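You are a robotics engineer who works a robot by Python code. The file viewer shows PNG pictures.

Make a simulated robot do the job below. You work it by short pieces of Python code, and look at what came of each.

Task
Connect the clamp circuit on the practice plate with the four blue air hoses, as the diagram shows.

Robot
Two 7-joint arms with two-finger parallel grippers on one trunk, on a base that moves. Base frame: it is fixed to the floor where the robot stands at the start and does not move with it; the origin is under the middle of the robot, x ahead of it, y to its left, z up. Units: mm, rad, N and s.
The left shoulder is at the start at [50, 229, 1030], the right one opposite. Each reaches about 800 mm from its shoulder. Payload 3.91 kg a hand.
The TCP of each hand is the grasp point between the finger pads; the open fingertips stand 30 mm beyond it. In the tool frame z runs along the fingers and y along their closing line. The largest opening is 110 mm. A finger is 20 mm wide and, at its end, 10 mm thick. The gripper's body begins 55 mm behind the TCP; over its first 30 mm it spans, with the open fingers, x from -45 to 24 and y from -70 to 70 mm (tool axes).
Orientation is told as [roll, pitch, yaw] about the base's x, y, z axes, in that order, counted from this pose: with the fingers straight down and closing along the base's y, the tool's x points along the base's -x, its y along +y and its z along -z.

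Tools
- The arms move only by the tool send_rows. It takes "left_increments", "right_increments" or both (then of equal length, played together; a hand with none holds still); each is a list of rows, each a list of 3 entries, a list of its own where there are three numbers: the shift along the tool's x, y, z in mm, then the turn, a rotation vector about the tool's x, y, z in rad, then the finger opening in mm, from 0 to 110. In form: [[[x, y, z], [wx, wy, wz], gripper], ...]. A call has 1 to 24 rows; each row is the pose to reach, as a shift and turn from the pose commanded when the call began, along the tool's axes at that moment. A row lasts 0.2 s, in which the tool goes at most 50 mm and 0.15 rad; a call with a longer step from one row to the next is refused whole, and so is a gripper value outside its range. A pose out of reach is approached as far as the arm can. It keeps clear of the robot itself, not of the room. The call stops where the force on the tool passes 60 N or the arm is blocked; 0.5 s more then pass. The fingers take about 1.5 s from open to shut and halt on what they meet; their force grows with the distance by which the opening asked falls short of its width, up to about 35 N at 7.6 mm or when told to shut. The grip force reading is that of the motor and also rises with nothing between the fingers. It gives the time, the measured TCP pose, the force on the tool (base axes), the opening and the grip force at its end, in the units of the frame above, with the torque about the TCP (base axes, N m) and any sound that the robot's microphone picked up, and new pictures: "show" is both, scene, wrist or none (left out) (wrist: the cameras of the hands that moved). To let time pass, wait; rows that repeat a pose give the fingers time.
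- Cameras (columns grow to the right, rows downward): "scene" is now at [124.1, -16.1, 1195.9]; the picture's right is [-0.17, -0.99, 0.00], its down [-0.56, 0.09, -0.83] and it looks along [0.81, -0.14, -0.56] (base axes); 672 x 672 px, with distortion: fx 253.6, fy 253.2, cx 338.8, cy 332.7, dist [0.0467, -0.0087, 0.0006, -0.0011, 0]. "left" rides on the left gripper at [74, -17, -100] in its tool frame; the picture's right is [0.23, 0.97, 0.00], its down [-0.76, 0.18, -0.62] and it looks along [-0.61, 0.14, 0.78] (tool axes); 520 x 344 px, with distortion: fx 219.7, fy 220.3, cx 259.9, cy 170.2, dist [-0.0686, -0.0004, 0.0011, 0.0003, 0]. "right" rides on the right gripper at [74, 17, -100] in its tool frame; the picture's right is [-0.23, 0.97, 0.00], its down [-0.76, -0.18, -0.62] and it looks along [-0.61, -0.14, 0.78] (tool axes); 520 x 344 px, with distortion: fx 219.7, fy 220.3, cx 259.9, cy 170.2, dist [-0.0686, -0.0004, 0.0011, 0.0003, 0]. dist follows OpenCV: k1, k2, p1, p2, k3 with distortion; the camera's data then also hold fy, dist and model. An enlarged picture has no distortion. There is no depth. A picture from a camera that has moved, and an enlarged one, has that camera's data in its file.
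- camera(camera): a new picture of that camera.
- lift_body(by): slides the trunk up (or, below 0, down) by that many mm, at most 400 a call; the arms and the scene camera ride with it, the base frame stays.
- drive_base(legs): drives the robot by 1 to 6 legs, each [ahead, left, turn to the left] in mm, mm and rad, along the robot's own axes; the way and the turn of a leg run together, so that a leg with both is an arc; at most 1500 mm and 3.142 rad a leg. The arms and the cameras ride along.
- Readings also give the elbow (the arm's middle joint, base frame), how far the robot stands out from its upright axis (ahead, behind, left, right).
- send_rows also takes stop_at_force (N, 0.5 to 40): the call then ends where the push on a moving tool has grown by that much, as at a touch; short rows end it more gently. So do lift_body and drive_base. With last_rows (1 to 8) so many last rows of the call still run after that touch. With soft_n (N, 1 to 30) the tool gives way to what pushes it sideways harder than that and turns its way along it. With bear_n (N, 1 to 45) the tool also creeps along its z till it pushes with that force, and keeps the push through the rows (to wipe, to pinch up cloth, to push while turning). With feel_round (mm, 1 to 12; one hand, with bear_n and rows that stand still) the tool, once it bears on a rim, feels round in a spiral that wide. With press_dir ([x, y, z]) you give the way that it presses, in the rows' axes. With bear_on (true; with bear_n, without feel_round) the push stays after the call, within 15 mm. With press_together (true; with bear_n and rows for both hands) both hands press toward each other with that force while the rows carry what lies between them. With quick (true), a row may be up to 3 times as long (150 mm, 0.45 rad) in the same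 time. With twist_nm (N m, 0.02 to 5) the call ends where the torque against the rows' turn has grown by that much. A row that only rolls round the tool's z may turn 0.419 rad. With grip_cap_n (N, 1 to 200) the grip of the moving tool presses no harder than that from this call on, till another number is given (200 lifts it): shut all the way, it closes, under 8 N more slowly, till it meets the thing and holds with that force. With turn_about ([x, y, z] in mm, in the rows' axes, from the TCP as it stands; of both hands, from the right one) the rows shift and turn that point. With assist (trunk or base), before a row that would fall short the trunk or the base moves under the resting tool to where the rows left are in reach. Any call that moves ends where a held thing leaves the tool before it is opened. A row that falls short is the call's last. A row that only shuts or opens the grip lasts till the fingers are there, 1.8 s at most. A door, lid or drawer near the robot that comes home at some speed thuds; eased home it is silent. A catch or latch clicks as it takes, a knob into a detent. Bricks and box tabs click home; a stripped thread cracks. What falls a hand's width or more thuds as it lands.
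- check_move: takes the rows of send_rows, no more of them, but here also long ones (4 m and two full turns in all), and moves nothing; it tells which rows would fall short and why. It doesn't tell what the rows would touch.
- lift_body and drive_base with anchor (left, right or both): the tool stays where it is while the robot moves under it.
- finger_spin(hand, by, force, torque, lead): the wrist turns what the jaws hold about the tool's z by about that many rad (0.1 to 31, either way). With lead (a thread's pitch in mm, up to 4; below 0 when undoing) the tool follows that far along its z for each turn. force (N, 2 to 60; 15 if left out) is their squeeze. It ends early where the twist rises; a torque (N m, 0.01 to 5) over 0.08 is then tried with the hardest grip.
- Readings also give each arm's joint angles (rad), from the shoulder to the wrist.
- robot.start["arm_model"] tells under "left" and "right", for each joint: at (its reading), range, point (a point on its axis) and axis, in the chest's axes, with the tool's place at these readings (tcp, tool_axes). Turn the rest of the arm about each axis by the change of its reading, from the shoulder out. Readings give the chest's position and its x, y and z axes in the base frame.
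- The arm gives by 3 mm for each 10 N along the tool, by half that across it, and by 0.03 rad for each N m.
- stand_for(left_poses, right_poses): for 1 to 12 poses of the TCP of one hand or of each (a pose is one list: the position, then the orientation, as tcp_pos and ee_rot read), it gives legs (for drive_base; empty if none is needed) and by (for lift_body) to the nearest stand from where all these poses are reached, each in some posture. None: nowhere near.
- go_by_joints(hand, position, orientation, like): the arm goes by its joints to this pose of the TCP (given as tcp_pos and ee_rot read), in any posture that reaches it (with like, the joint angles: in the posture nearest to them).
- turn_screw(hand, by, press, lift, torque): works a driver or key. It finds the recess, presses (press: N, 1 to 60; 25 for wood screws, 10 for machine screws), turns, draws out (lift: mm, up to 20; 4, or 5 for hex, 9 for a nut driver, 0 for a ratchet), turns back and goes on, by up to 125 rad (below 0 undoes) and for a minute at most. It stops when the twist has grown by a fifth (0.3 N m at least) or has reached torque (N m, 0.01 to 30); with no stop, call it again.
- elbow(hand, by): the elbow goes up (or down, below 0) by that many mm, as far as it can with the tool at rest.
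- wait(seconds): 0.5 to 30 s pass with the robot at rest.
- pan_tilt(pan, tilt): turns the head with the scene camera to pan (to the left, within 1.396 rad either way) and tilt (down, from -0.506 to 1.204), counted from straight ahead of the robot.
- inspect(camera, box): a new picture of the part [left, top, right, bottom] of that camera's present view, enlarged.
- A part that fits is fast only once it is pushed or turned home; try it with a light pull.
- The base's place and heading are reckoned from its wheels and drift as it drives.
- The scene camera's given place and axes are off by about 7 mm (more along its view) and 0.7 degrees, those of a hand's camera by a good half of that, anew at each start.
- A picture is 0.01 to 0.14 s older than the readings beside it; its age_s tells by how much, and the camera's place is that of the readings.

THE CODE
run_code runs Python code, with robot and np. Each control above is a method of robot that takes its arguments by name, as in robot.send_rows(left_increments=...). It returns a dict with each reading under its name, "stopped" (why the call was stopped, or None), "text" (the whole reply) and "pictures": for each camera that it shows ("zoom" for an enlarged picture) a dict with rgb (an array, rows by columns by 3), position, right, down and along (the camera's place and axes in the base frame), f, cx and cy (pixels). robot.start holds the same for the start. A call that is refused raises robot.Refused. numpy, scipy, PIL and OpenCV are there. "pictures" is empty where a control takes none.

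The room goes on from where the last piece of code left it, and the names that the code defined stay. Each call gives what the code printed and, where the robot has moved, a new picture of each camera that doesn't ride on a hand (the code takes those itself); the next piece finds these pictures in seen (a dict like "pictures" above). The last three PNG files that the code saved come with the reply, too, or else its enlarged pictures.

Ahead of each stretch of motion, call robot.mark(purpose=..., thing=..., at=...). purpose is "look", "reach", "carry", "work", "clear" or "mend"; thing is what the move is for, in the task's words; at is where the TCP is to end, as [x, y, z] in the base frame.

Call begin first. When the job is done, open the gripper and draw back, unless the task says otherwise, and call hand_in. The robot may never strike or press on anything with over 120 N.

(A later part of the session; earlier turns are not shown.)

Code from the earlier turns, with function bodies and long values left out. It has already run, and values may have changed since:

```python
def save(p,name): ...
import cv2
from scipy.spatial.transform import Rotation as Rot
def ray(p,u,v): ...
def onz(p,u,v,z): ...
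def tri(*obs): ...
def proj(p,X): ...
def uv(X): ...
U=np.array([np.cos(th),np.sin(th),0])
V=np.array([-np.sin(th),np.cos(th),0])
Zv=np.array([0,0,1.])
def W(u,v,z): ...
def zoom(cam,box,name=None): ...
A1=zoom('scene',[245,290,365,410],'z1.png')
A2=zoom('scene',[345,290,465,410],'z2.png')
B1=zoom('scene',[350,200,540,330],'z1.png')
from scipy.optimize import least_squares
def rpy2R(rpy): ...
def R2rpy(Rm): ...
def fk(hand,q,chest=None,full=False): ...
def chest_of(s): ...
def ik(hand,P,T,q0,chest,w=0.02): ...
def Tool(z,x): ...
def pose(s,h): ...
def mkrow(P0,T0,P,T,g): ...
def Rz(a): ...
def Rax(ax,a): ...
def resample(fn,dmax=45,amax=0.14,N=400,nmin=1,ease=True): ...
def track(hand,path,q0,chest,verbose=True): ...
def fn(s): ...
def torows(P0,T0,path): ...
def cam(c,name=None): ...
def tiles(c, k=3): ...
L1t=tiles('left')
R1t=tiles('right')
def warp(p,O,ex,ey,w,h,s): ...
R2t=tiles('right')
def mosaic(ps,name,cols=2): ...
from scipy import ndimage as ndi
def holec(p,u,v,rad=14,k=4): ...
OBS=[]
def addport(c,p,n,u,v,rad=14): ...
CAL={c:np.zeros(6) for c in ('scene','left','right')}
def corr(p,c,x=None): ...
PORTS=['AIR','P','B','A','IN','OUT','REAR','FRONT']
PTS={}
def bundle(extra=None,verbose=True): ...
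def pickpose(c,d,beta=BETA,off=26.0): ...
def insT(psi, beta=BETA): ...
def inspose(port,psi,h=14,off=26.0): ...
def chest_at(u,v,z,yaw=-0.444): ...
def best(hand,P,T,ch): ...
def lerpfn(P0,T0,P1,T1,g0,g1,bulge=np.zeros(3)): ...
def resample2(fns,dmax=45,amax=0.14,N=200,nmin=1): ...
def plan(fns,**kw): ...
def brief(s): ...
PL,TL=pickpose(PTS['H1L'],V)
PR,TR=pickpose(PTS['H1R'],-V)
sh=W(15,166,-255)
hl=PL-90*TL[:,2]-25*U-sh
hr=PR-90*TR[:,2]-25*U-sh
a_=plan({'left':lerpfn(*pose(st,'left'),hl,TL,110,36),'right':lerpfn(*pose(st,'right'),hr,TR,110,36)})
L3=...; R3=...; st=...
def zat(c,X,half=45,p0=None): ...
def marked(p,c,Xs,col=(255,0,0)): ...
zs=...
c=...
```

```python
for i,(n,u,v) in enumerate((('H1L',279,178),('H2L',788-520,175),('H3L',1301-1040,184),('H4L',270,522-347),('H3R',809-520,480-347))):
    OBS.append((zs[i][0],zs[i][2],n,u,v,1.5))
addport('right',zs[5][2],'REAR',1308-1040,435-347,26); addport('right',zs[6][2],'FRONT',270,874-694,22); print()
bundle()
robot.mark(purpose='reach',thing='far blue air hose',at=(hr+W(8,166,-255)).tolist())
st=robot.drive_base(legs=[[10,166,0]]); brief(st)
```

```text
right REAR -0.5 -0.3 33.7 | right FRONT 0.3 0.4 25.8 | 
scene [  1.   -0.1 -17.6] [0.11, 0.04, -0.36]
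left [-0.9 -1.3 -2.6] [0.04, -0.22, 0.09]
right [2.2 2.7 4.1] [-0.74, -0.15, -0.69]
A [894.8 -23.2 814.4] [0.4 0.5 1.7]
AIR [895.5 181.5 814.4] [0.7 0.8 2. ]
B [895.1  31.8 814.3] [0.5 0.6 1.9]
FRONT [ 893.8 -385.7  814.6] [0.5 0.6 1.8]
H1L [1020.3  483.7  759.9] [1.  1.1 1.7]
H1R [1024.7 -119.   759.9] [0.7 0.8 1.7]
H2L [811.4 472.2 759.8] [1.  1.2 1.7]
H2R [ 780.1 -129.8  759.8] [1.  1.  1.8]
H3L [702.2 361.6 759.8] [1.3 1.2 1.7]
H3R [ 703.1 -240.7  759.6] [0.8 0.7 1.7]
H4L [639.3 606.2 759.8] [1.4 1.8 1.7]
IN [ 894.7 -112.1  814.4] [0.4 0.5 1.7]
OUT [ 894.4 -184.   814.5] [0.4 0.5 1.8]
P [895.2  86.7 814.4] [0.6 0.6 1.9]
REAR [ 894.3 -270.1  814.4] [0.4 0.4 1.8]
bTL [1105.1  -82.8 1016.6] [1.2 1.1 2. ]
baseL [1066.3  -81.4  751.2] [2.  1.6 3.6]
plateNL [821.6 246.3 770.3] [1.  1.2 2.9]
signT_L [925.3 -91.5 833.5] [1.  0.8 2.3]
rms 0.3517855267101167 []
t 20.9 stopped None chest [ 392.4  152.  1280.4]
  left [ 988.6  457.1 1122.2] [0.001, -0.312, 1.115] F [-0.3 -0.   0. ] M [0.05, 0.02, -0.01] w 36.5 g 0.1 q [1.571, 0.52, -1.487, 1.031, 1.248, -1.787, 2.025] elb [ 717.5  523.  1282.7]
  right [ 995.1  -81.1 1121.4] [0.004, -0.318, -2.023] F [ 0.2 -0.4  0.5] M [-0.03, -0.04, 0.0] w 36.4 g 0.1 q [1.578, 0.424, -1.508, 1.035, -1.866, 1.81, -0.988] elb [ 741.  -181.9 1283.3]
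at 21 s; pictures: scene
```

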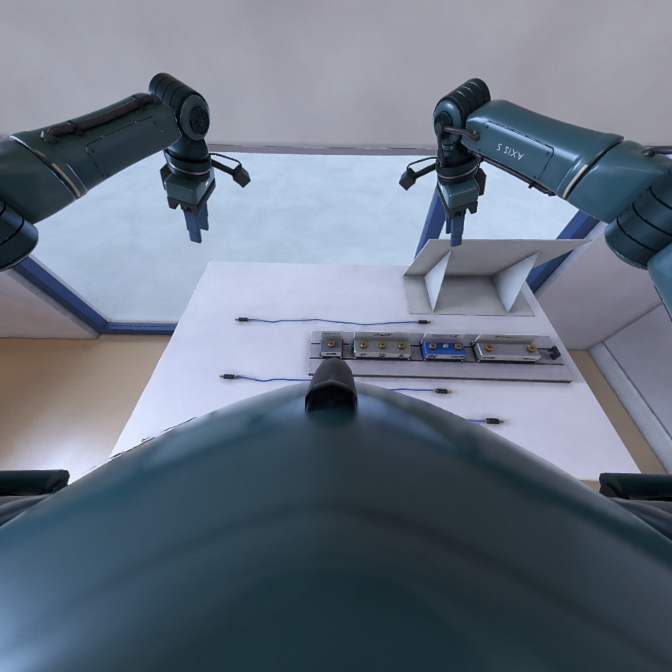

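```python
S4=cam('scene'); L4=cam('left'); R4=cam('right')
E1=[]
for c,p0,ns in (('scene',S4,('AIR','B','OUT','FRONT','H1L','H1R','H2L','H2R','H3R')),('left',L4,('H1L','H2L','H4L')),('right',R4,('H1R','IN','REAR','H2R','H3R'))):
    for n in ns: E1.append((c,n,zat(c,PTS[n],half=56 if c=='scene' else 45,p0=p0)))
st=robot.lift_body(by=-255); brief(st)
L5=cam('left'); R5=cam('right'); mosaic([L5,R5],'m1.png')
ZL5=zat('left',PTS['H1L'],half=60,p0=L5); ZR5=zat('right',PTS['H1R'],half=60,p0=R5)
mosaic([marked(ZL5,'left',[PTS['H1L']]),marked(ZR5,'right',[PTS['H1R']])],'m2.png')
```

```text
t 24.3 stopped None chest [ 392.9  153.4 1027.6]
  left [990.4 458.5 867.5] [0.001, -0.312, 1.115] F [0.4 0.2 0.1] M [0.03, 0.02, -0.02] w 36.5 g 0.2 q [1.564, 0.52, -1.477, 1.033, 1.237, -1.789, 2.025] elb [ 715.7  526.3 1027.9]
  right [994.1 -79.8 867. ] [0.005, -0.317, -2.021] F [-0.2 -0.5 -0.3] M [-0.02, -0.01, 0.01] w 36.4 g 0.1 q [1.574, 0.424, -1.501, 1.038, -1.871, 1.812, -0.988] elb [ 736.4 -179.1 1029.8]
at 24 s; pictures: scene, m1.png, m2.png
```

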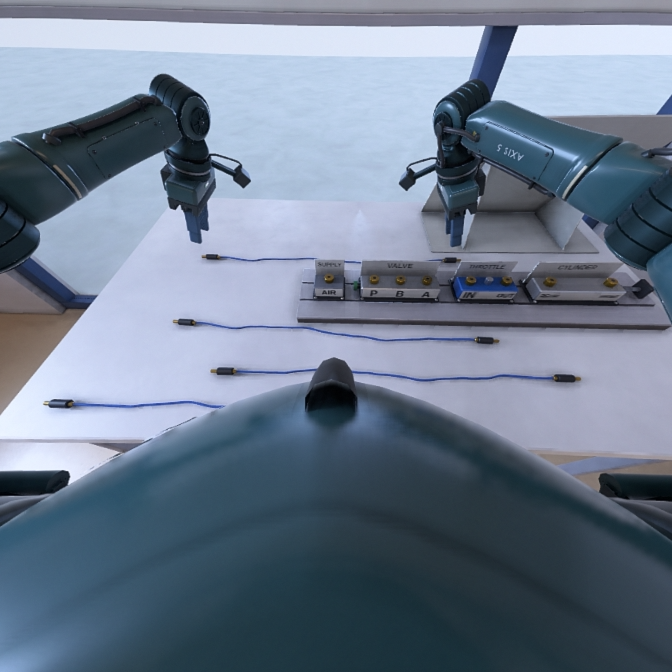

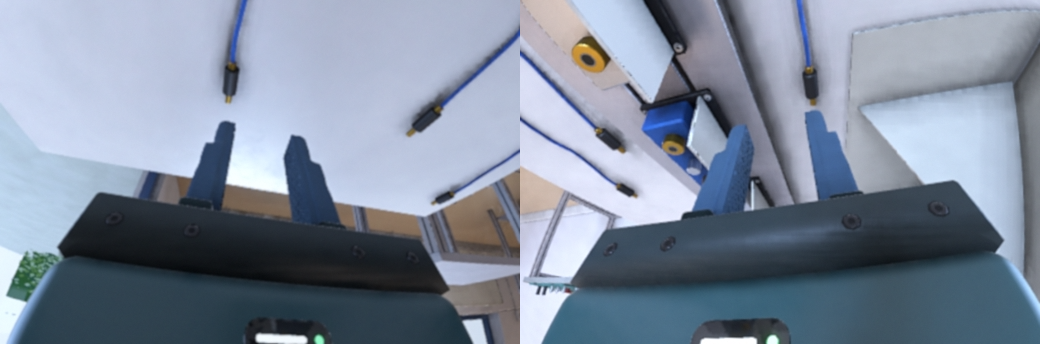

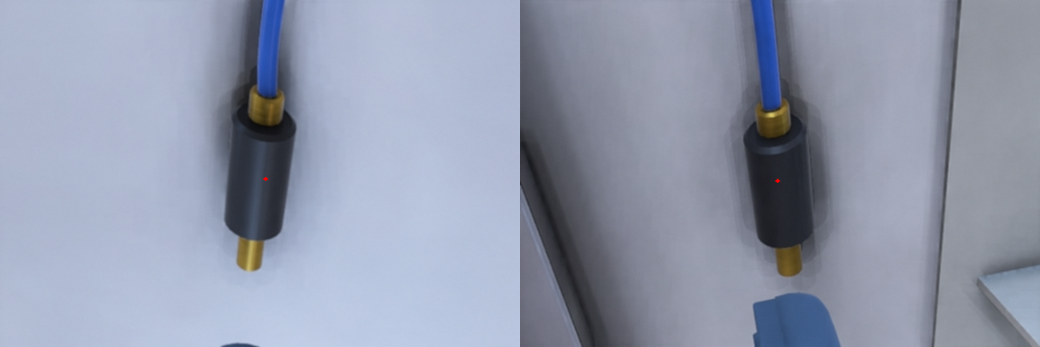

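```python
S5=cam('scene')
E2=[('left','H1L',ZL5),('right','H1R',ZR5)]
for c,p0,ns in (('scene',S5,('AIR','P','B','A','IN','OUT','REAR','FRONT','H1L','H2L','H2R','H3L','H3R','H4L')),('left',L5,('H2L','H3L')),('right',R5,('A','IN','H2R','H3R'))):
    for n in ns: E2.append((c,n,zat(c,PTS[n],half=56 if c=='scene' else 45,p0=p0)))
def sleevec(p,u,v,rad):
    im=p['rgb'].astype(np.float32); g=im.mean(2); H,Wd=g.shape
    x0,x1,y0,y1=max(0,int(u-rad)),min(Wd,int(u+rad)),max(0,int(v-rad)),min(H,int(v+rad))
    c=im[y0:y1,x0:x1]; gg=g[y0:y1,x0:x1]
    if gg.size==0: return None
    bg=np.percentile(gg,70); sat=(c.max(2)-c.min(2))
    m=(gg<0.5*bg)&(sat<0.45*c.max(2)+6)&(c[...,0]<c[...,2]+6)
    k=max(1,int(rad/25)); m=ndi.binary_closing(m,iterations=k); m=ndi.binary_opening(m,iterations=k+1)
    lab,n=ndi.label(m)
    if n==0: return None
    cs=ndi.center_of_mass(m,lab,range(1,n+1)); sz=ndi.sum(m,lab,range(1,n+1))
    i=int(np.argmax([s/(1+(np.hypot(cx+x0-u,cy+y0-v)/(0.4*rad))**2) for s,(cy,cx) in zip(sz,cs)]))
    ys,xs=np.nonzero(lab==i+1); hull=cv2.convexHull(np.c_[xs+x0,ys+y0].astype(np.int32)); M=cv2.moments(hull)
    return M['m10']/M['m00'],M['m01']/M['m00'],hull
def portc(p,u,v,scale):
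    # scale: px per mm
    im=p['rgb'].astype(np.float32); rad=int(20*scale); H,Wd=im.shape[:2]
    x0,x1,y0,y1=max(0,int(u-rad)),min(Wd,int(u+rad)),max(0,int(v-rad)),min(H,int(v+rad))
    k=max(1,int(round(8/scale)))
    c=cv2.resize(im[y0:y1,x0:x1],None,fx=k,fy=k,interpolation=cv2.INTER_CUBIC)
    y=(c[...,0]-c[...,2])/(c[...,0]+c[...,2]+20); m=y>0.45*np.percentile(y,95)
    holes=ndi.binary_fill_holes(m)&~m; lab,n=ndi.label(holes)
    if n==0: return None
    sz=ndi.sum(holes,lab,range(1,n+1)); i=int(np.argmax(sz))+1
    ys,xs=np.nonzero(lab==i); hull=cv2.convexHull(np.c_[xs,ys].astype(np.int32)); M=cv2.moments(hull)
    if M['m00']<(3*scale*k)**2: return None
    return (M['m10']/M['m00']+.5)/k-.5+x0,(M['m01']/M['m00']+.5)/k-.5+y0,((hull+.5)/k-.5+[x0,y0]).round().astype(np.int32)
def detect(E,ep,name='m1.png'):
    out=[]; crops=[]
    for c,n,p in E:
        q=corr(p,c); u,v=proj(q,PTS[n]); sc=p['f']/((PTS[n]-q['position'])@q['along'])
        d=portc(p,u,v,sc) if n in PORTS else sleevec(p,u,v,32*sc)
        im=p['rgb'].copy()
        if d: cv2.polylines(im,[d[2]],True,(0,255,0),1); p['ep']=ep; out.append((c,p,n,d[0],d[1],0.5 if n in PORTS else max(1.0,0.4*sc)))
        else: out.append(None)
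        r=int(30*sc); im=np.pad(im,((r,r),(r,r),(0,0))); ui,vi=int(np.clip(u,0,p['rgb'].shape[1]-1)),int(np.clip(v,0,p['rgb'].shape[0]-1))
        cr=cv2.resize(im[vi:vi+2*r,ui:ui+2*r],(200,200),interpolation=cv2.INTER_CUBIC); cv2.putText(cr,f'{len(out)-1} {c[0]} {n}',(3,14),0,0.5,(255,0,0),1); crops.append({'rgb':cr})
    mosaic(crops,name,min(7,len(crops))); return out
o12=detect(E1+E2,1)
```

```text
at 24 s; pictures: m1.png
```

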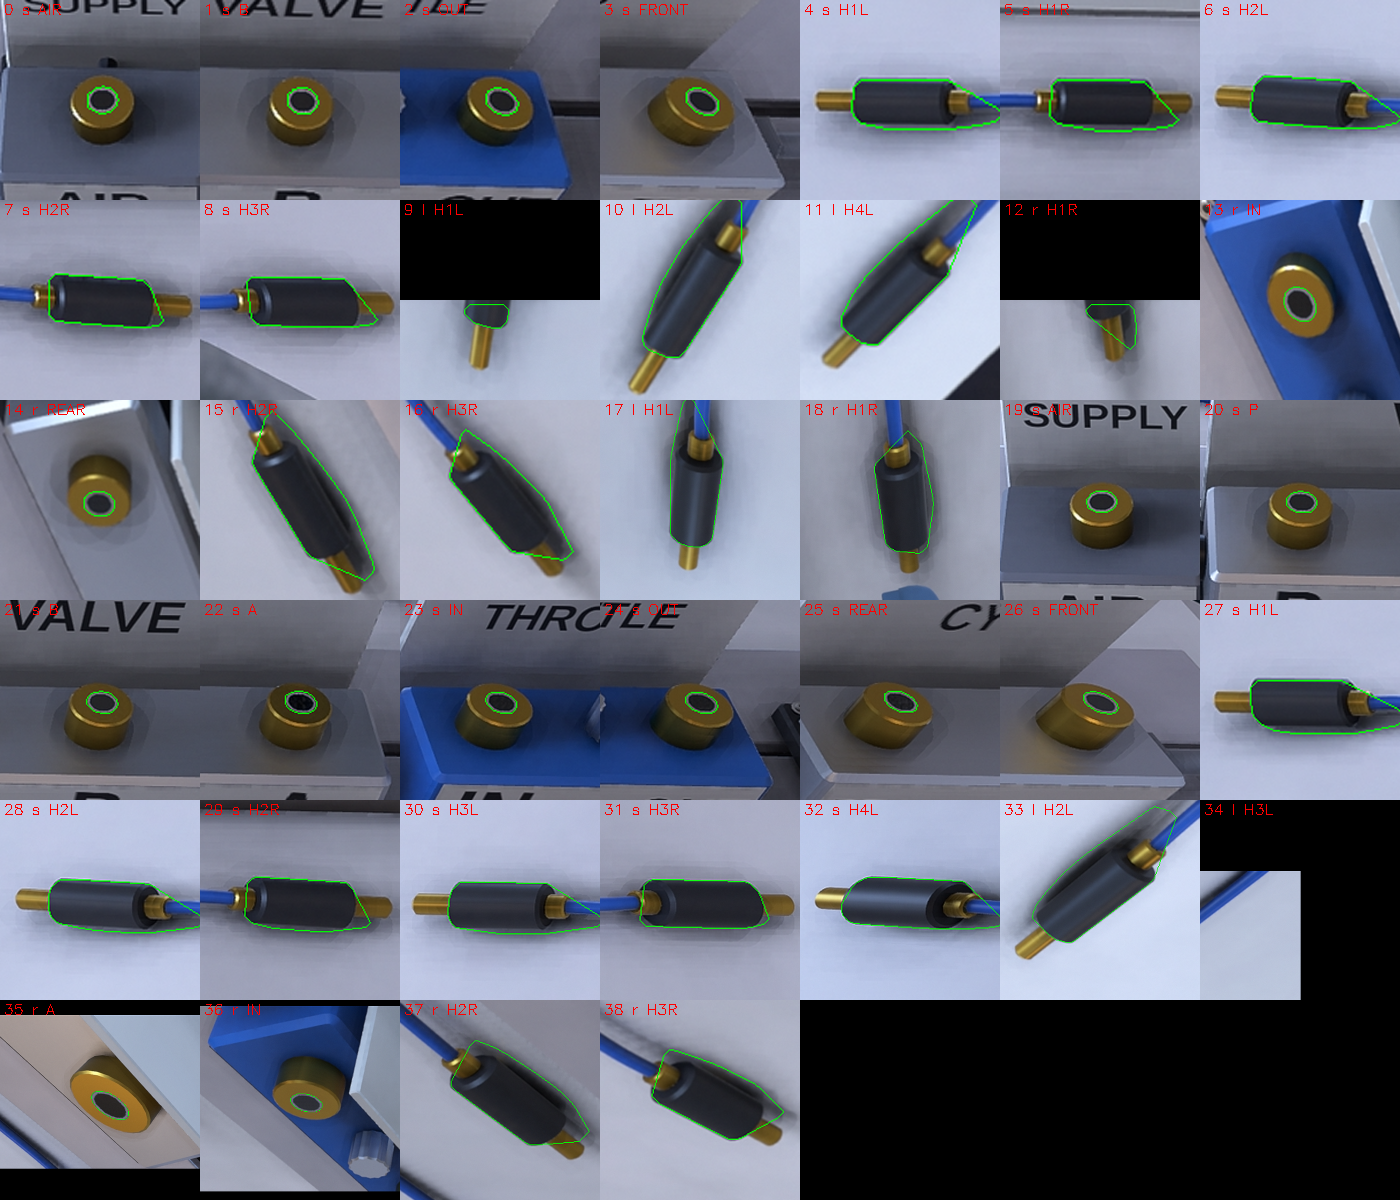

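```python
from scipy.optimize import minimize
DIM=dict(R=7.6,L=29.0,rt=3.0,Lt=13.0,rr=3.8,Lr=7.0)
def projN(q,X):
    X=X-q['position']; z=X@q['along']
    return np.c_[q['f']*(X@q['right'])/z+q['cx'],q.get('fy',q['f'])*(X@q['down'])/z+q['cy']]
ang=np.linspace(0,2*np.pi,40,endpoint=False)
def parts(q,c,d,D=None):
    D=D or DIM; d=d/np.linalg.norm(d); e1=np.cross(d,[0.3,0.2,0.9]); e1/=np.linalg.norm(e1); e2=np.cross(d,e1)
    circ=np.outer(np.cos(ang),e1)+np.outer(np.sin(ang),e2); h=D['L']/2
    P=[('tip',[(h,D['rt']),(h+D['Lt']-.5,D['rt']),(h+D['Lt'],D['rt']-.5)]),('sleeve',[(-h,D['R']-1),(-h+1,D['R']),(h-1,D['R']),(h,D['R']-1)]),('rear',[(-h-D['Lr'],D['rr']),(-h,D['rr'])]),('hose',[(-h-D['Lr']-12,2.),(-h-D['Lr'],2.)])]
    a=(q['position']-c)@d; out=[]
    for n,cs in P:
        lo,hi=cs[0][0],cs[-1][0]; dist=max(lo-a,a-hi,0)
        pts=np.vstack([projN(q,c+s*d+r*circ) for s,r in cs])
        out.append((dist,n,cv2.convexHull(pts.astype(np.float32))[:,0]))
    out.sort(key=lambda t:-t[0]); return [(n,h_) for _,n,h_ in out]
def brassmap(p):
    im=p['rgb'].astype(np.float32); y=(im[...,0]-im[...,2])/(im[...,0]+im[...,2]+20)
    return np.clip((y+0.02)/0.28,0,1)
def render(q,c,d,box,D=None,k=3):
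    x0,y0,x1,y1=box; M=np.zeros(((y1-y0)*k,(x1-x0)*k),np.uint8)
    for n,h in parts(q,c,d,D):
        cv2.fillConvexPoly(M,np.round((((h-[x0,y0])+.5)*k-.5)*16).astype(np.int32),255 if n in('tip','rear') else 0,cv2.LINE_8,4)
    return cv2.resize(M,(x1-x0,y1-y0),interpolation=cv2.INTER_AREA).astype(np.float32)/255
def boxof(q,c,d,m=8):
    pts=np.vstack([h for n,h in parts(q,c,d) if n!='hose']); sc=q['f']/((c-q['position'])@q['along']); H,Wd=q['rgb'].shape[:2]
    lo=np.clip(pts.min(0)-m*sc,0,[Wd,H]).astype(int); hi=np.clip(pts.max(0)+m*sc,0,[Wd,H]).astype(int)
    return (lo[0],lo[1],hi[0],hi[1]),sc
def hd(a): return np.cos(a)*U+np.sin(a)*V
def fitplug(p,cn,c0,a0,D=None,blurs=(3,1,0.3)):
    q=corr(p,cn); Bm=brassmap(p); x=np.array([0,0,0.])
    for b in blurs:
        box,sc=boxof(q,c0+x[0]*U+x[1]*V,hd(a0+x[2]/20),m=4+2*b); x0,y0,x1,y1=box; s=max(.7,b*sc)
        Bc=cv2.GaussianBlur(Bm[y0:y1,x0:x1],(0,0),s)
        def f(x): return (cv2.GaussianBlur(render(q,c0+x[0]*U+x[1]*V,hd(a0+x[2]/20),box,D),(0,0),s)-Bc).ravel()
        def jac(x):
            h=max(0.15,b*0.3); return np.array([(f(x+h*e)-f(x-h*e))/(2*h) for e in np.eye(3)]).T
        r=least_squares(f,x,jac,max_nfev=12); x=r.x
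    return c0+x[0]*U+x[1]*V,a0+x[2]/20,2*r.cost/max(1,(Bc**2).sum())
def drawplug(p,cn,c,d,label='',size=260,q=None):
    q=q or corr(p,cn); u,v=proj(q,c); sc=q['f']/((c-q['position'])@q['along']); k=size/(70*sc)
    A=np.array([[k,0,size/2-k*u],[0,k,size/2-k*v]]); im=cv2.warpAffine(p['rgb'],A,(size,size),flags=cv2.INTER_CUBIC)
    for n,h in parts(q,c,d):
        if n!='hose': cv2.polylines(im,[np.round((h*k+A[:,2])*16).astype(np.int32)],True,(0,255,0),1,cv2.LINE_AA,4)
    cv2.putText(im,label,(3,14),0,0.5,(255,0,0),1); return {'rgb':im}
EE=E1+E2; res={}; cr=[]
for i,(c,n,p) in enumerate(EE):
    if n[0]=='H' and i not in (9,12,34):
        cc,aa,e=fitplug(p,c,PTS[n],np.pi/2 if n[2]=='L' else -np.pi/2); res[i]=(cc,aa); print(i,c,n,uv(cc),round(np.degrees(aa),1),round(e,3)); cr.append(drawplug(p,c,cc,hd(aa),f'{i} {n}'))
mosaic(cr,'m1.png',6)
```

```text
4 scene H1L [1020.4  482.8  759.9] 89.0 0.385
5 scene H1R [1024.7 -118.6  759.9] -88.7 0.373
6 scene H2L [811.1 471.4 759.8] 86.1 0.384
7 scene H2R [ 780.3 -129.1  759.8] -92.5 0.358
8 scene H3R [ 702.7 -240.3  759.6] -89.4 0.373
10 left H2L [814.2 473.  759.8] 87.7 0.369
11 left H4L [642.9 605.5 759.8] 90.2 0.411
15 right H2R [ 780.4 -130.2  759.8] -93.4 0.359
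16 right H3R [ 702.7 -241.   759.6] -90.6 0.374
17 left H1L [1021.9  483.4  759.9] 90.2 0.397
18 right H1R [1025.2 -120.1  759.9] -89.5 0.386
27 scene H1L [1019.1  482.1  759.9] 88.2 0.373
28 scene H2L [810.1 470.6 759.8] 85.9 0.355
29 scene H2R [ 779.6 -128.4  759.8] -92.1 0.351
30 scene H3L [700.4 360.8 759.8] 89.6 0.361
31 scene H3R [ 702.  -239.4  759.6] -89.2 0.351
32 scene H4L [638.9 603.4 759.8] 87.7 0.403
33 left H2L [814.7 472.2 759.8] 88.3 0.399
37 right H2R [ 782.4 -130.8  759.8] -94.5 0.347
38 right H3R [ 704.7 -241.4  759.6] -92.8 0.326
at 24 s; pictures: m1.png
```

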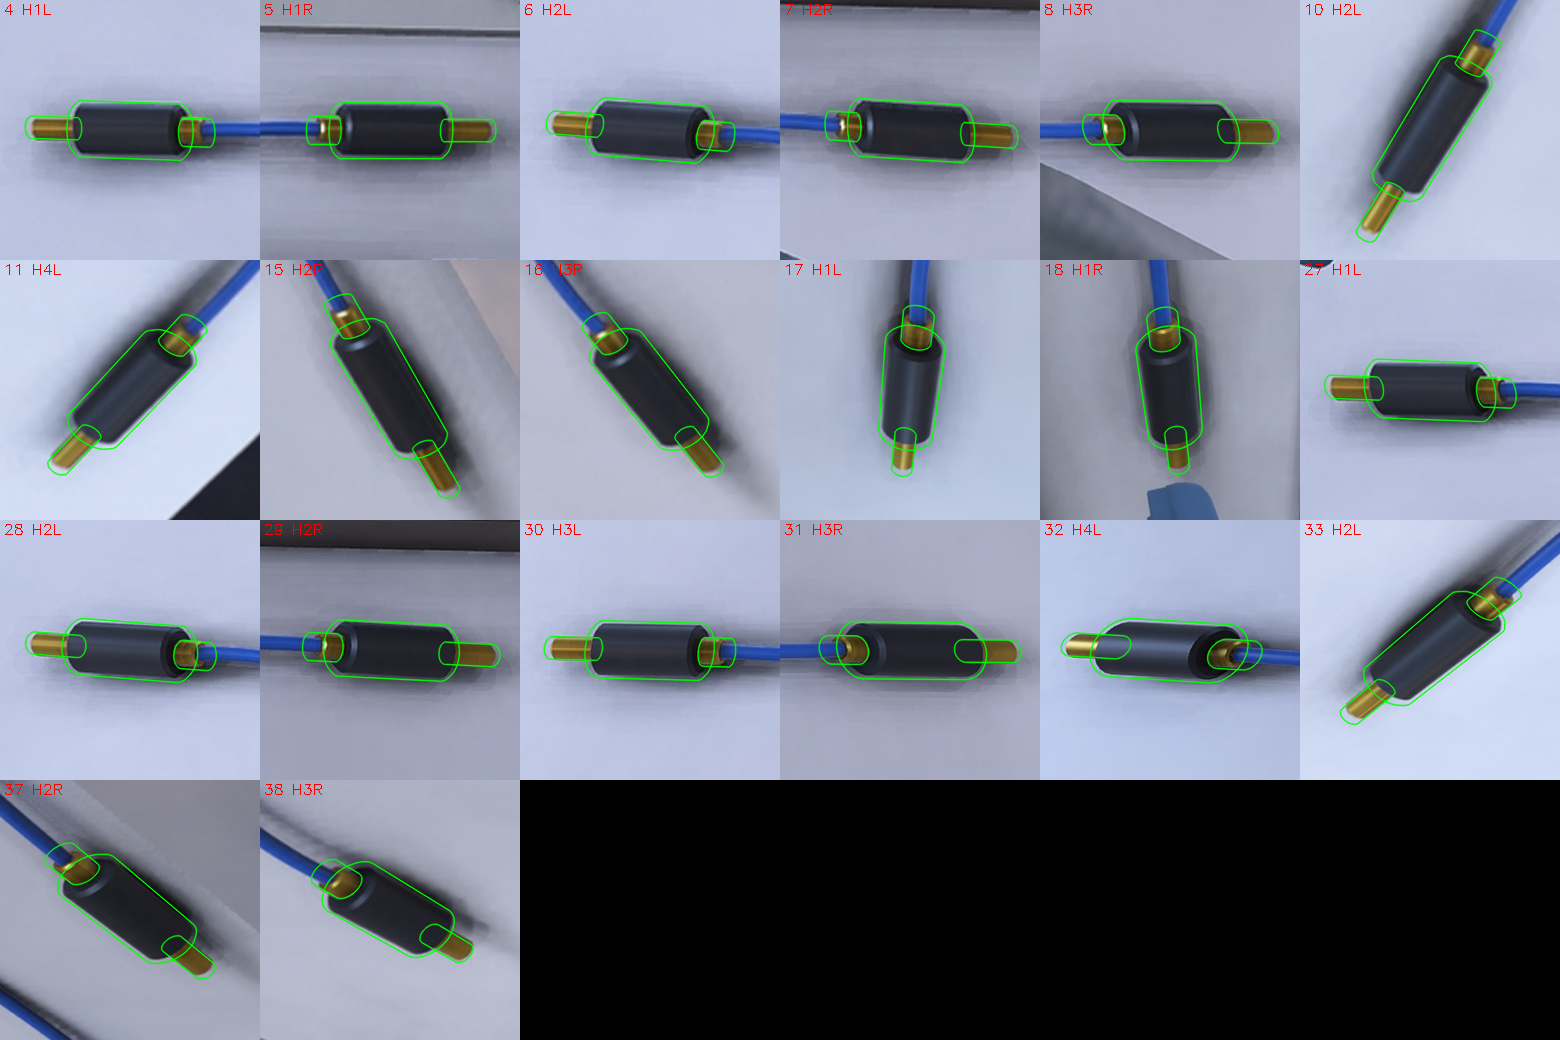

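```python
DIM.update(R=7.0,L=28.0,rt=2.85,Lt=12.0,rr=3.5,Lr=5.0)
cr=[]
for i,(c,n,p) in enumerate(EE):
    if i in res:
        cc,aa,e=fitplug(p,c,*res[i],blurs=(1,.3)); res[i]=(cc,aa); p['ep']=1
        u,v=proj(corr(p,c),cc); sc=p['f']/((cc-p['position'])@p['along']); OBS.append((c,p,n,u,v,max(.6,.25*sc)))
        if i in (17,18,27,29,30,33): cr.append(drawplug(p,c,cc,hd(aa),f'{i} {n} {e:.2f}',420))
    elif n in PORTS: OBS.append(o12[i])
mosaic(cr,'m1.png',3)
EP={0:np.zeros(3),1:np.zeros(3)}; CUR=1
PIV=W(400,0,0)
def corr(p,c,x=None,e=None):
    x=CAL[c] if x is None else x
    if e is None: e=EP[p.get('ep',CUR)]
    if '_M' not in p:
        M=np.c_[p['right'],p['down'],p['along']]; u_,_,vt=np.linalg.svd(M); p['_M']=u_@vt
    M=p['_M']; cs,sn=np.cos(e[2]),np.sin(e[2]); Re=np.array([[cs,-sn,0],[sn,cs,0],[0,0,1]])
    M2=Re@M@cv2.Rodrigues(np.array(x[3:],float))[0]
    q=dict(p); q['position']=Re@(p['position']+M@x[:3]-PIV)+PIV+[e[0],e[1],0]; q['right'],q['down'],q['along']=M2.T
    return q
for o in OBS:
    if 'ep' not in o[1]: o[1]['ep']=0
from scipy.sparse import lil_matrix
def bundle(extra=None,verbose=True):
    names=sorted({o[2] for o in OBS}); cams=['scene','left','right']; eps=[e for e in EP if e!=CUR]
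    x0=np.r_[np.concatenate([CAL[c] for c in cams]),np.concatenate([PTS[n] for n in names]),np.concatenate([EP[e] for e in eps])]
    n0=18+3*len(names)
    def f(x):
        C={c:x[6*i:6*i+6] for i,c in enumerate(cams)}; Pn={n:x[18+3*i:21+3*i] for i,n in enumerate(names)}
        Ee={e:x[n0+3*i:n0+3*i+3] for i,e in enumerate(eps)}; Ee[CUR]=np.zeros(3); r=[]
        for c,p,n,u,v,s in OBS:
            q=corr(p,c,C[c],Ee[p['ep']]); dist=np.linalg.norm(Pn[n]-q['position']); s2=np.sqrt(s*s+(p['f']*0.0012)**2+(p['f']*0.3/dist)**2)
            r+=list((proj(q,Pn[n])-[u,v])/s2)
        for c in cams:
            sc=1 if c=='scene' else 0.6
            r+=list(C[c][:3]/(np.array([4,4,10])*sc))+list(C[c][3:]/(0.009*sc))
        for e in eps: r+=list(Ee[e]/[6,6,0.012])
        hs=[n for n in names if n[0]=='H']; zm=np.mean([Pn[n][2] for n in hs]); r+=[(Pn[n][2]-zm)/0.3 for n in hs]
        zp=np.mean([Pn[n][2] for n in PORTS]); r+=[(Pn[n][2]-zp)/0.3 for n in PORTS]
        if extra: r+=list(extra(C,Pn))
        return np.array(r)
    s=least_squares(f,x0,x_scale=np.r_[np.tile([1,1,1,.002,.002,.002],3),np.ones(3*len(names)),np.tile([1,1,.002],len(eps))],loss='soft_l1',f_scale=2,max_nfev=25)
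    x=s.x
    for i,c in enumerate(cams): CAL[c]=x[6*i:6*i+6]
    for i,n in enumerate(names): PTS[n]=x[18+3*i:21+3*i]
    for i,e in enumerate(eps): EP[e]=x[n0+3*i:n0+3*i+3]
    EP[CUR]=np.zeros(3)
    sd=np.sqrt(np.diag(np.linalg.pinv(s.jac.T@s.jac)))
    if verbose:
        for i,c in enumerate(cams): print(c,CAL[c][:3],np.degrees(CAL[c][3:]).round(2).tolist(),sd[6*i:6*i+3])
        print({e:(EP[e][:2].round(1).tolist(),round(np.degrees(EP[e][2]),2)) for e in eps})
        for i,n in enumerate(names):
            if n in PORTS or n[0]=='H': print(n,uv(PTS[n]),sd[18+3*i:21+3*i])
        r=f(x)[:2*len(OBS)].reshape(-1,2); print('rms',np.sqrt((r**2).mean()),[(o[0],o[2],o[1]['ep'],rr.round(1).tolist()) for o,rr in zip(OBS,r) if np.abs(rr).max()>2])
bundle()
for i in (17,18):
    c,n,p=EE[i]; cc,aa,e=fitplug(p,c,PTS[n],res[i][1],blurs=(1,.3)); res[i]=(cc,aa); print(n,uv(cc),np.degrees(aa))
```

```text
scene [  1.1  -0.3 -18.5] [0.04, 0.01, -0.33] [0.9 1.3 0.7]
left [-0.4 -1.3 -2.1] [0.05, -0.23, 0.16] [0.9 0.9 0.9]
right [1.  0.9 3.8] [-0.9, -0.03, -0.61] [0.5 1.  0.6]
{0: ([0.3, -0.4], np.float64(-0.09))}
A [895.5 -24.  813. ] [0.4 0.4 1.1]
AIR [896.2 181.4 813.1] [0.5 0.5 1.1]
B [895.5  31.3 813.1] [0.5 0.5 1.1]
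FRONT [ 893.4 -387.   813.2] [0.6 0.6 1.1]
H1L [1021.5  484.4  757.6] [0.7 0.7 1.1]
H1R [1025.1 -119.8  757.6] [0.5 0.6 1.1]
H2L [812.  473.2 757.5] [0.7 0.6 1.1]
H2R [ 780.5 -130.3  757.5] [0.5 0.4 1.1]
H3L [701.3 362.2 757.6] [0.9 0.7 1.1]
H3R [ 702.6 -241.8  757.5] [0.5 0.5 1.1]
H4L [639.5 607.4 757.5] [0.9 0.8 1.1]
IN [ 894.7 -112.8  813.1] [0.4 0.4 1.1]
OUT [ 894.4 -184.9  813.2] [0.5 0.5 1.1]
P [895.8  86.3 813.1] [0.5 0.5 1.1]
REAR [ 893.9 -271.   813.2] [0.5 0.5 1.1]
rms 0.4765583347716969 [('right', 'H1L', 0, [-2.1, -0.9])]
H1L [1021.5  484.4  757.6] 90.30780931849719
H1R [1025.  -119.6  757.6] -89.5320024870809
at 24 s; pictures: m1.png
```

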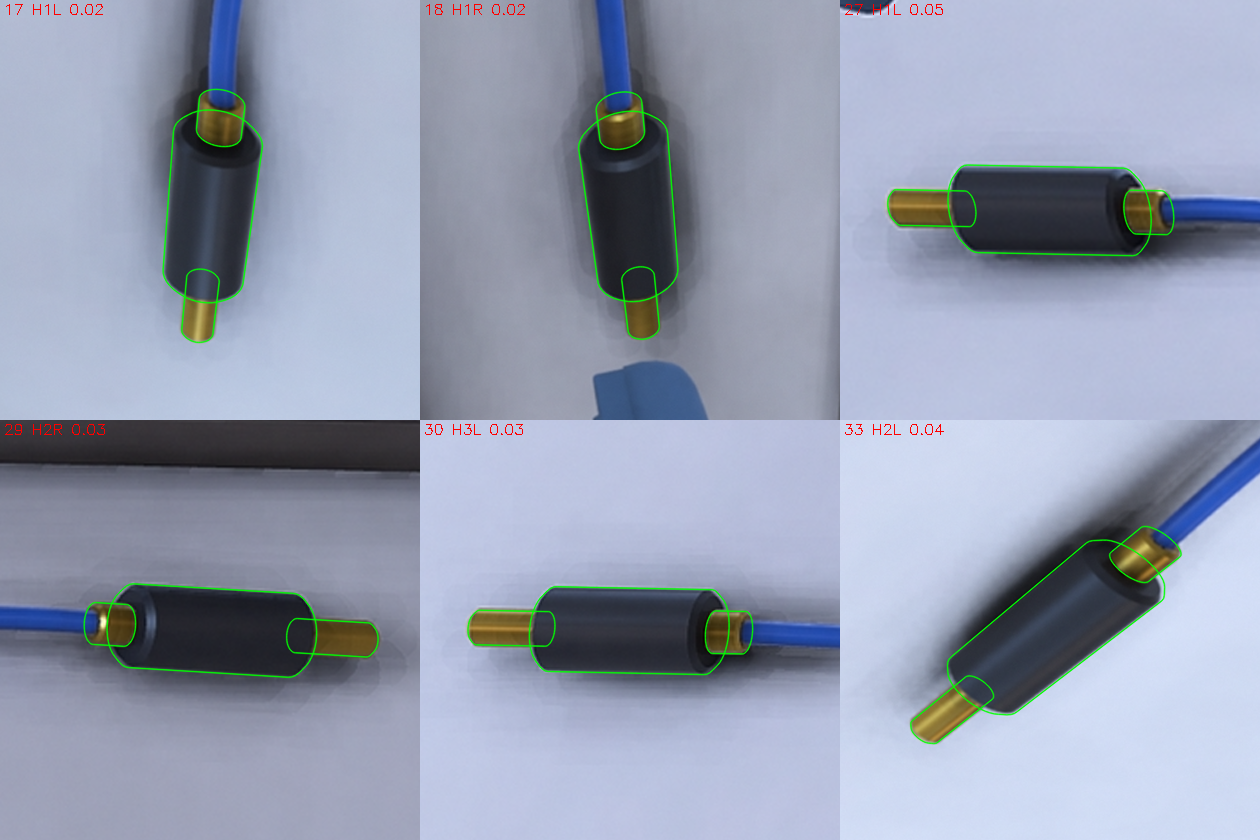

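```python
OFF=26.5
def chain(way,n_each):
    out=[]
    for a,b,n in zip(way[:-1],way[1:],n_each):
        fn=lerpfn(a[0],a[1],b[0],b[1],a[2],b[2]); out+=[fn((i+1)/n) for i in range(n)]
    return out
PL,TL=pickpose(res[17][0],hd(res[17][1]),off=OFF); PR,TR=pickpose(res[18][0],hd(res[18][1]),off=OFF)
print(uv(PL),uv(PR))
for psi in (0,15,30,45):
    kw={}
    for h,P,T,port,sg in (('left',PL,TL,'AIR',-1),('right',PR,TR,'P',1)):
        P0,T0=pose(st,h); Pi,Ti=inspose(PTS[port],sg*np.radians(psi),h=45,off=OFF)
        way=[(P0,T0,36),(P,T,36),(P+90*Zv,T,14),(Pi+40*Zv-sg*40*V,Ti,14),(Pi,Ti,14),(Pi-31*Zv,Ti,14)]
        path=chain(way,[2,2,16,2,2])
        c=robot.check_move(**{h+'_increments':torows(P0,T0,path)}); print(psi,h,c['text'])
        o=track(h,path,st[h+'_joint angles'],chest_of(st),False); print('    ',o[-1].round(2).tolist(),'max err',o[:,7].max().round(1),o[:,8].max().round(2))
        kw[h+'_increments']=torows(P0,T0,path)
    print(psi,'both',robot.check_move(**kw)['text'])
```

```text
[1021.5  476.2  782.8] [1024.9 -111.5  782.8]
0 left left hand would fall short: row 18, 19, 20, 21, 22, 23, 24 (row 18: the arm would meet the robot's body; short by 16.0 mm and 0.105 rad; another posture of the arm reaches the last pose; with assist the robot looks for a place from which the rows are in reach)
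     [-0.11, -0.4, -0.4, 2.13, -0.39, -0.84, 3.0, 4.39, 0.2] max err 4.7 0.21
0 right every row is in reach
     [1.85, 0.23, -2.35, 2.17, -2.86, 1.6, 2.37, 0.0, 0.0] max err 0.0 0.0
0 both left hand would fall short: row 18, 19, 20, 21, 22, 23, 24 (row 18: the arm would meet the robot's body; short by 16.0 mm and 0.105 rad; another posture of the arm reaches the last pose; with assist the robot looks for a place from which the rows are in reach)
15 left left hand would fall short: row 19, 20, 21, 22, 23, 24 (row 19: the arm would meet the robot's body; short by 8.0 mm and 0.052 rad; another posture of the arm reaches the last pose; with assist the robot looks for a place from which the rows are in reach)
     [-0.05, -0.33, -0.38, 2.15, -0.25, -0.94, 3.0, 0.0, 0.0] max err 0.0 0.0
15 right right hand would fall short: row 20, 21, 22, 23, 24 (row 20: joint 5 at its end (1 is at the shoulder); short by 13.0 mm and 0.122 rad; another posture of the arm reaches the last pose; with assist the robot looks for a place from which the rows are in reach)
     [2.08, 0.12, -2.57, 2.22, -2.86, 1.33, 2.54, 3.22, 0.14] max err 3.2 0.14
15 both left hand would fall short: row 19, 20, 21, 22, 23, 24 (row 19: the arm would meet the robot's body; short by 8.0 mm and 0.052 rad; another posture of the arm reaches the last pose; with assist the robot looks for a place from which the rows are in reach)
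right hand would fall short: row 20, 21, 22, 23, 24 (row 20: joint 5 at its end (1 is at the shoulder); short by 13.0 mm and 0.122 rad; another posture of the arm reaches the last pose; with assist the robot looks for a place from which the rows are in reach)
30 left every row is in reach
     [0.09, -0.04, -0.35, 2.15, 0.21, -1.01, 2.97, 0.0, 0.0] max err 0.0 0.0
30 right every row is in reach
     [0.15, 0.34, -0.41, 2.22, -2.86, 0.93, 0.16, 0.0, 0.0] max err 0.0 0.0
30 both every row is in reach
45 left every row is in reach
     [0.24, 0.27, -0.4, 2.08, 0.67, -0.94, 2.92, 0.0, 0.0] max err 0.0 0.0
45 right every row is in reach
     [0.6, 0.89, -0.91, 2.12, -2.59, 0.5, 0.48, 0.0, 0.0] max err 0.0 0.0
45 both every row is in reach
at 24 s; pictures: scene
```

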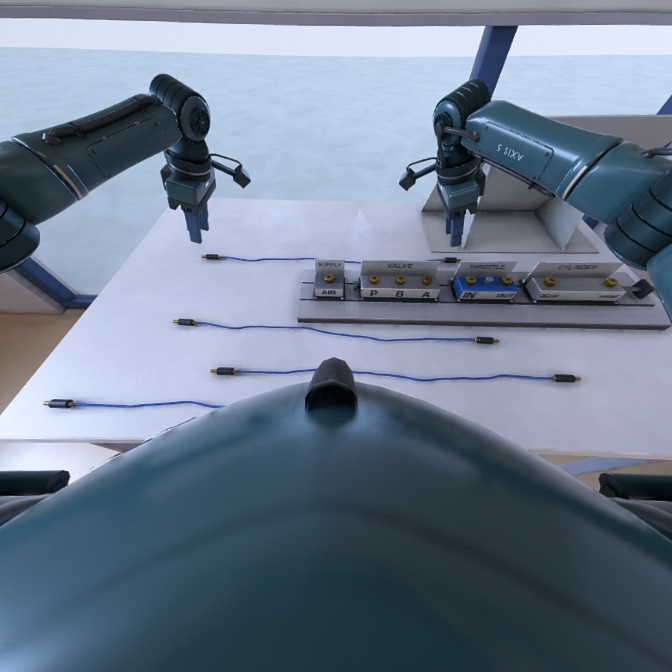

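```python
def smooth(way):
    # way: list of (P,T,g); a flowing curve through the poses
    Ps=np.array([w[0] for w in way]); T0=way[0][1]
    rv=[np.zeros(3)]
    for w in way[1:]:
        x=Rot.from_matrix(w[1]@T0.T).as_rotvec(); n=np.linalg.norm(x)
        if n>1e-6 and np.linalg.norm(x*(n-2*np.pi)/n-rv[-1])<np.linalg.norm(x-rv[-1]): x=x*(n-2*np.pi)/n
        rv.append(x)
    rv=np.array(rv); gs=np.array([w[2] for w in way],float)
    d=np.maximum(np.linalg.norm(np.diff(Ps,axis=0),axis=1),np.linalg.norm(np.diff(rv,axis=0),axis=1)*150)**0.7+1e-3
    s=np.r_[0,np.cumsum(d)]/d.sum()
    from scipy.interpolate import PchipInterpolator as PC
    B=np.c_[U,V,Zv]; fp=PC(s,Ps@B); fr=PC(s,rv@B); fg=PC(s,gs)
    return lambda t:(B@fp(t),Rot.from_rotvec(B@fr(t)).as_matrix()@T0,float(np.clip(fg(t),0,110)))
robot.mark(purpose='reach',thing='far blue air hose, both plugs',at=PR.tolist())
fns={h:smooth([(*pose(st,h),36),(P-40*T[:,2],T,32),(P+7*Zv,T,32)]) for h,P,T in (('left',PL,TL),('right',PR,TR))}
st=robot.send_rows(**plan(fns,dmax=25)); brief(st)
L6=cam('left'); R6=cam('right')
ZL6=zat('left',PTS['H1L'],half=75,p0=L6); ZR6=zat('right',PTS['H1R'],half=75,p0=R6)
cr=[]
for c,p,i in (('left',ZL6,17),('right',ZR6,18)):
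    cc,aa,e=fitplug(p,c,*res[i],blurs=(2,1,.3)); P,T=pose(st,c); print(c,uv(cc),np.degrees(aa),e,'in tool',T.T@(cc-P)); cr.append(drawplug(p,c,cc,hd(aa),c,500))
mosaic(cr,'m1.png')
```

```text
t 25.8 stopped None chest [ 392.7  153.3 1028.1]
  left [1018.4  474.6  789. ] [0.001, -0.312, 1.115] F [-0.2  0.8  0.2] M [0.0, -0.01, 0.0] w 32.0 g 0.1 q [1.44, 0.403, -1.485, 0.738, 1.169, -1.604, 1.894] elb [727.3 489.7 991.3]
  right [1024.7 -110.9  789.3] [-0.001, -0.319, -2.021] F [ 0.4  0.8 -0.1] M [0.0, -0.02, -0.03] w 31.9 g 0.1 q [1.463, 0.347, -1.546, 0.757, -1.922, 1.62, -1.143] elb [ 743.  -158.   995.5]
  > left joints allow a turn about the tool's z of: [4.887, -1.047]
  > right joints allow a turn about the tool's z of: [4.189, -1.745]
left [1020.9  483.7  757.6] 90.4462773775542 0.067515254 in tool [ 1.  -2.5 32.6]
right [1024.5 -117.4  757.6] -89.67724328346678 0.015685871 in tool [ 3.8 -0.1 32.1]
at 26 s; pictures: scene, m1.png
```

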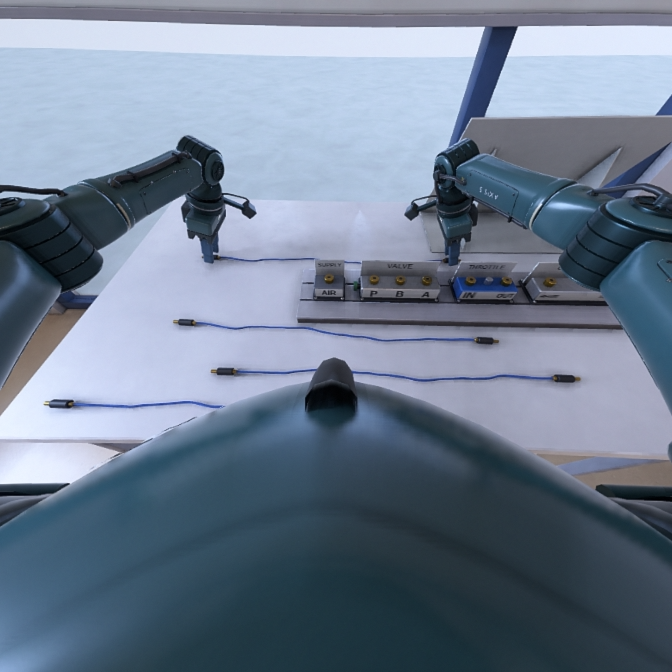

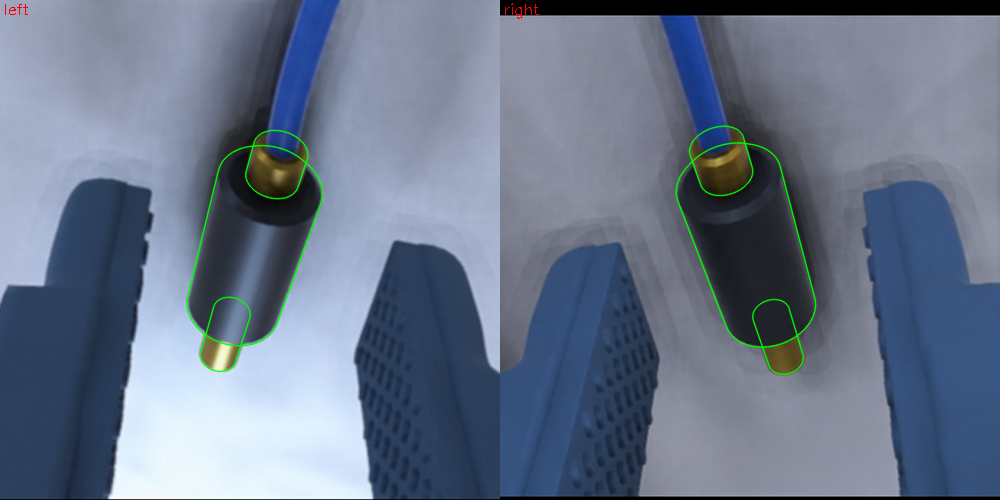

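```python
FL=zoom('left',[200,100,320,180]); FR=zoom('right',[205,100,325,180])
def up(p,k=2,grid=None):
    im=cv2.resize(p['rgb'],None,fx=k,fy=k,interpolation=cv2.INTER_CUBIC); return {'rgb':im}
mosaic([up(FL,1.5),up(FR,1.5)],'m1.png')
SL=[zoom('left',b) for b in ([90,190,210,270],[330,215,450,295])]; SR=[zoom('right',b) for b in ([60,205,180,285],[315,175,435,255])]
mosaic(SL+SR,'m2.png',2)
NOM={'left':(np.array([74,-17,-100.]),),'right':(np.array([74,17,-100.]),)}
for c,p in (('left',L6),('right',R6),('left',L5),('right',R5)):
    s=st; P,T=pose(s,c)
    if p is L6 or p is R6:
        with np.printoptions(precision=4): print(c,T.T@(p['position']-P),T.T@p['right'],T.T@p['down'],T.T@p['along'])
```

```text
left [ 72.8579 -17.8999 -99.4847] [ 0.2277  0.9737 -0.0007] [-0.7618  0.1776 -0.623 ] [-0.6064  0.1425  0.7824]
right [  73.5655   17.1414 -100.9823] [-0.2279  0.9738 -0.002 ] [-0.7626 -0.1797 -0.6214] [-0.6055 -0.1401  0.7833]
at 26 s; pictures: m1.png, m2.png
```

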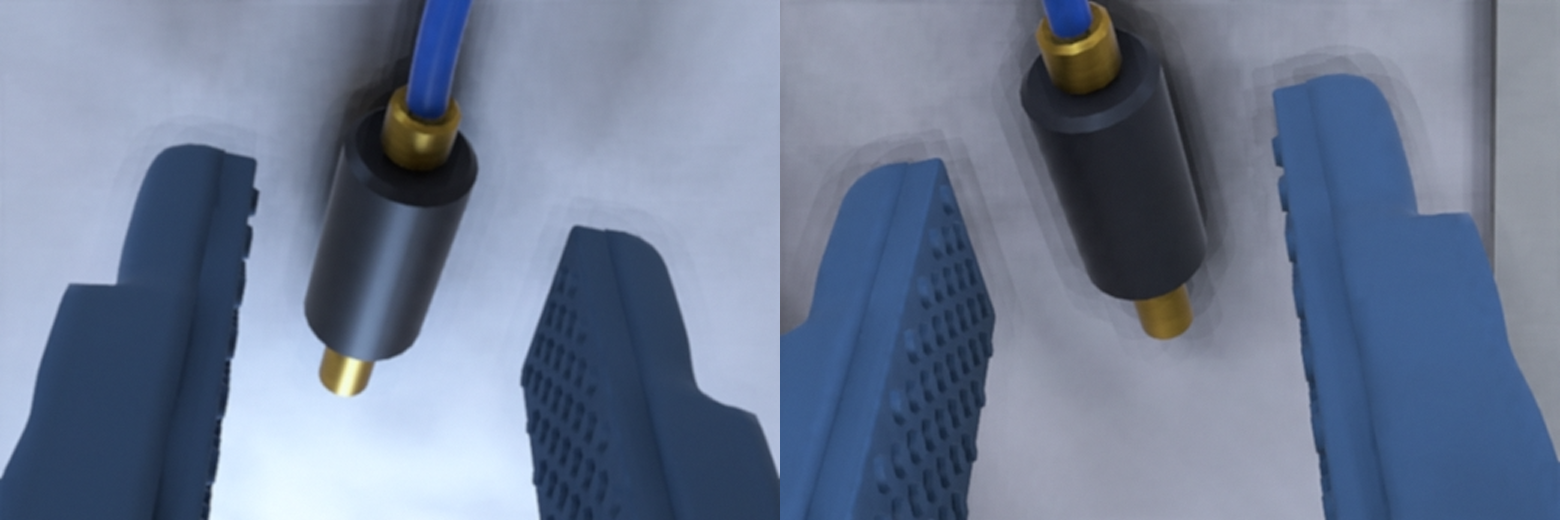

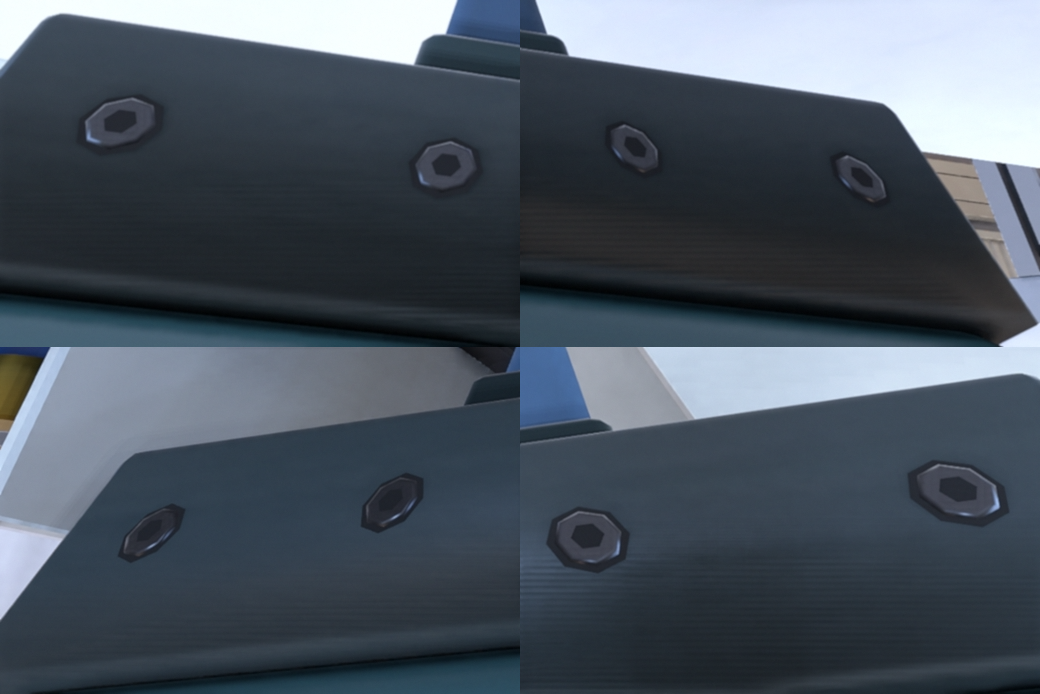

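```python
def _on(M): u_,_,vt=np.linalg.svd(M); return u_@vt
_al=np.array([-0.607,0.1413,0.782]); _rt=np.array([0.2265,0.974,0]); 
MC={'left':_on(np.c_[_rt,np.cross(_al,_rt),_al])}
_al=_al*[1,-1,1]; _rt=_rt*[-1,1,1]; MC['right']=_on(np.c_[_rt,np.cross(_al,_rt),_al])
def tcp_from_cam(p,c):
    T=_on(np.c_[p['right'],p['down'],p['along']])@MC[c].T
    return p['position']-T@NOM[c][0],T
for c,ps in (('left',(L3,L4,L5,L6)),('right',(R3,R4,R5,R6))):
    for p in ps:
        P,T=tcp_from_cam(p,c); print(c,uv(P),np.round(R2rpy(T),4).tolist())
def intool(p,c):
    q=dict(p); q.pop('_M',None); q['position']=NOM[c][0].copy(); q['right'],q['down'],q['along']=MC[c].T; q['ep']='tool'; return q
EP['tool']=np.zeros(3)
def h15(u,v): return ((u+.5)/1.5-.5,(v+.5)/1.5-.5)
TOBS=[('left',intool(FL,'left'),('pad',1,-1,32),*h15(256,159)),('left',intool(FL,'left'),('pad',1,1,32),*h15(574,226)),('left',intool(FL,'left'),('pad',-1,1,32),*h15(522,372)),
      ('right',intool(FR,'right'),('pad',1,-1,32),*h15(942-780,158)),('right',intool(FR,'right'),('pad',-1,-1,32),*h15(995-780,320)),('right',intool(FR,'right'),('pad',1,1,32),*h15(1273-780,90)),
      ('left',intool(SL[0],'left'),('s',-1,1),120,121),('left',intool(SL[0],'left'),('s',-1,0),446,165),('left',intool(SL[1],'left'),('s',1,0),635-520,146),('left',intool(SL[1],'left'),('s',1,1),862-520,177),
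      ('right',intool(SR[0],'right'),('s',-1,1),150,531-347),('right',intool(SR[0],'right'),('s',-1,0),392,501-347),('right',intool(SR[1],'right'),('s',1,0),587-520,536-347),('right',intool(SR[1],'right'),('s',1,1),958-520,489-347),
      ('right',intool(R1t[4],'right'),('pad',1,-1,110),525-520,412-347),('right',intool(R1t[4],'right'),('pad',-1,-1,110),561-520,479-347)]
G=np.array([10,0,30, 24,-62,22,42.])
def tpt(k,G):
    if k[0]=='pad': return np.array([k[1]*G[0],k[2]*(k[3]/2+G[1]),G[2]])
    return np.array([G[3],k[1]*G[5+k[2]],G[4]])
for c,p,k,u,v in TOBS:
    q=corr(p,c); o,d=ray(q,u,v)
    if k[0]=='pad': X=o+d*(30-o[2])/d[2]
    else: X=o+d*(24-o[0])/d[0]
    print(c,k,X)
```

```text
left [ 980.8  288.3 1121.2] [0.0016, -0.3133, 1.1157]
left [ 990.   457.8 1122.5] [-0.0005, -0.3137, 1.1173]
left [990.  458.8 867.9] [0.0006, -0.3127, 1.1151]
left [1019.2  475.8  788.8] [0.0012, -0.3114, 1.1163]
right [ 985.5 -249.5 1121.5] [0.0037, -0.3197, -2.0232]
right [ 993.1  -80.3 1122.2] [0.0045, -0.3179, -2.0231]
right [994.6 -80.8 867.4] [0.0026, -0.3195, -2.0213]
right [1025.  -110.8  790.1] [0.002, -0.3173, -2.0224]
left ('pad', 1, -1, 32) [  9.2 -16.8  30. ]
left ('pad', 1, 1, 32) [ 9.1 17.  30. ]
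left ('pad', -1, 1, 32) [-10.1  16.9  30. ]
right ('pad', 1, -1, 32) [ 10.4 -17.1  30. ]
right ('pad', -1, -1, 32) [ -9.4 -17.4  30. ]
right ('pad', 1, 1, 32) [10.5 16.3 30. ]
left ('s', -1, 1) [ 24.  -45.5 -65. ]
left ('s', -1, 0) [ 24. -25. -65.]
left ('s', 1, 0) [ 24.   24.9 -64.9]
left ('s', 1, 1) [ 24.   45.3 -65. ]
right ('s', -1, 1) [ 24.  -47.6 -63.6]
right ('s', -1, 0) [ 24.  -26.4 -63.7]
right ('s', 1, 0) [ 24.   24.8 -63.7]
right ('s', 1, 1) [ 24.   45.9 -63.7]
right ('pad', 1, -1, 110) [ 10.4 -56.4  30. ]
right ('pad', -1, -1, 110) [ -8.8 -56.5  30. ]
at 26 s; pictures: none, as the robot has not moved
```

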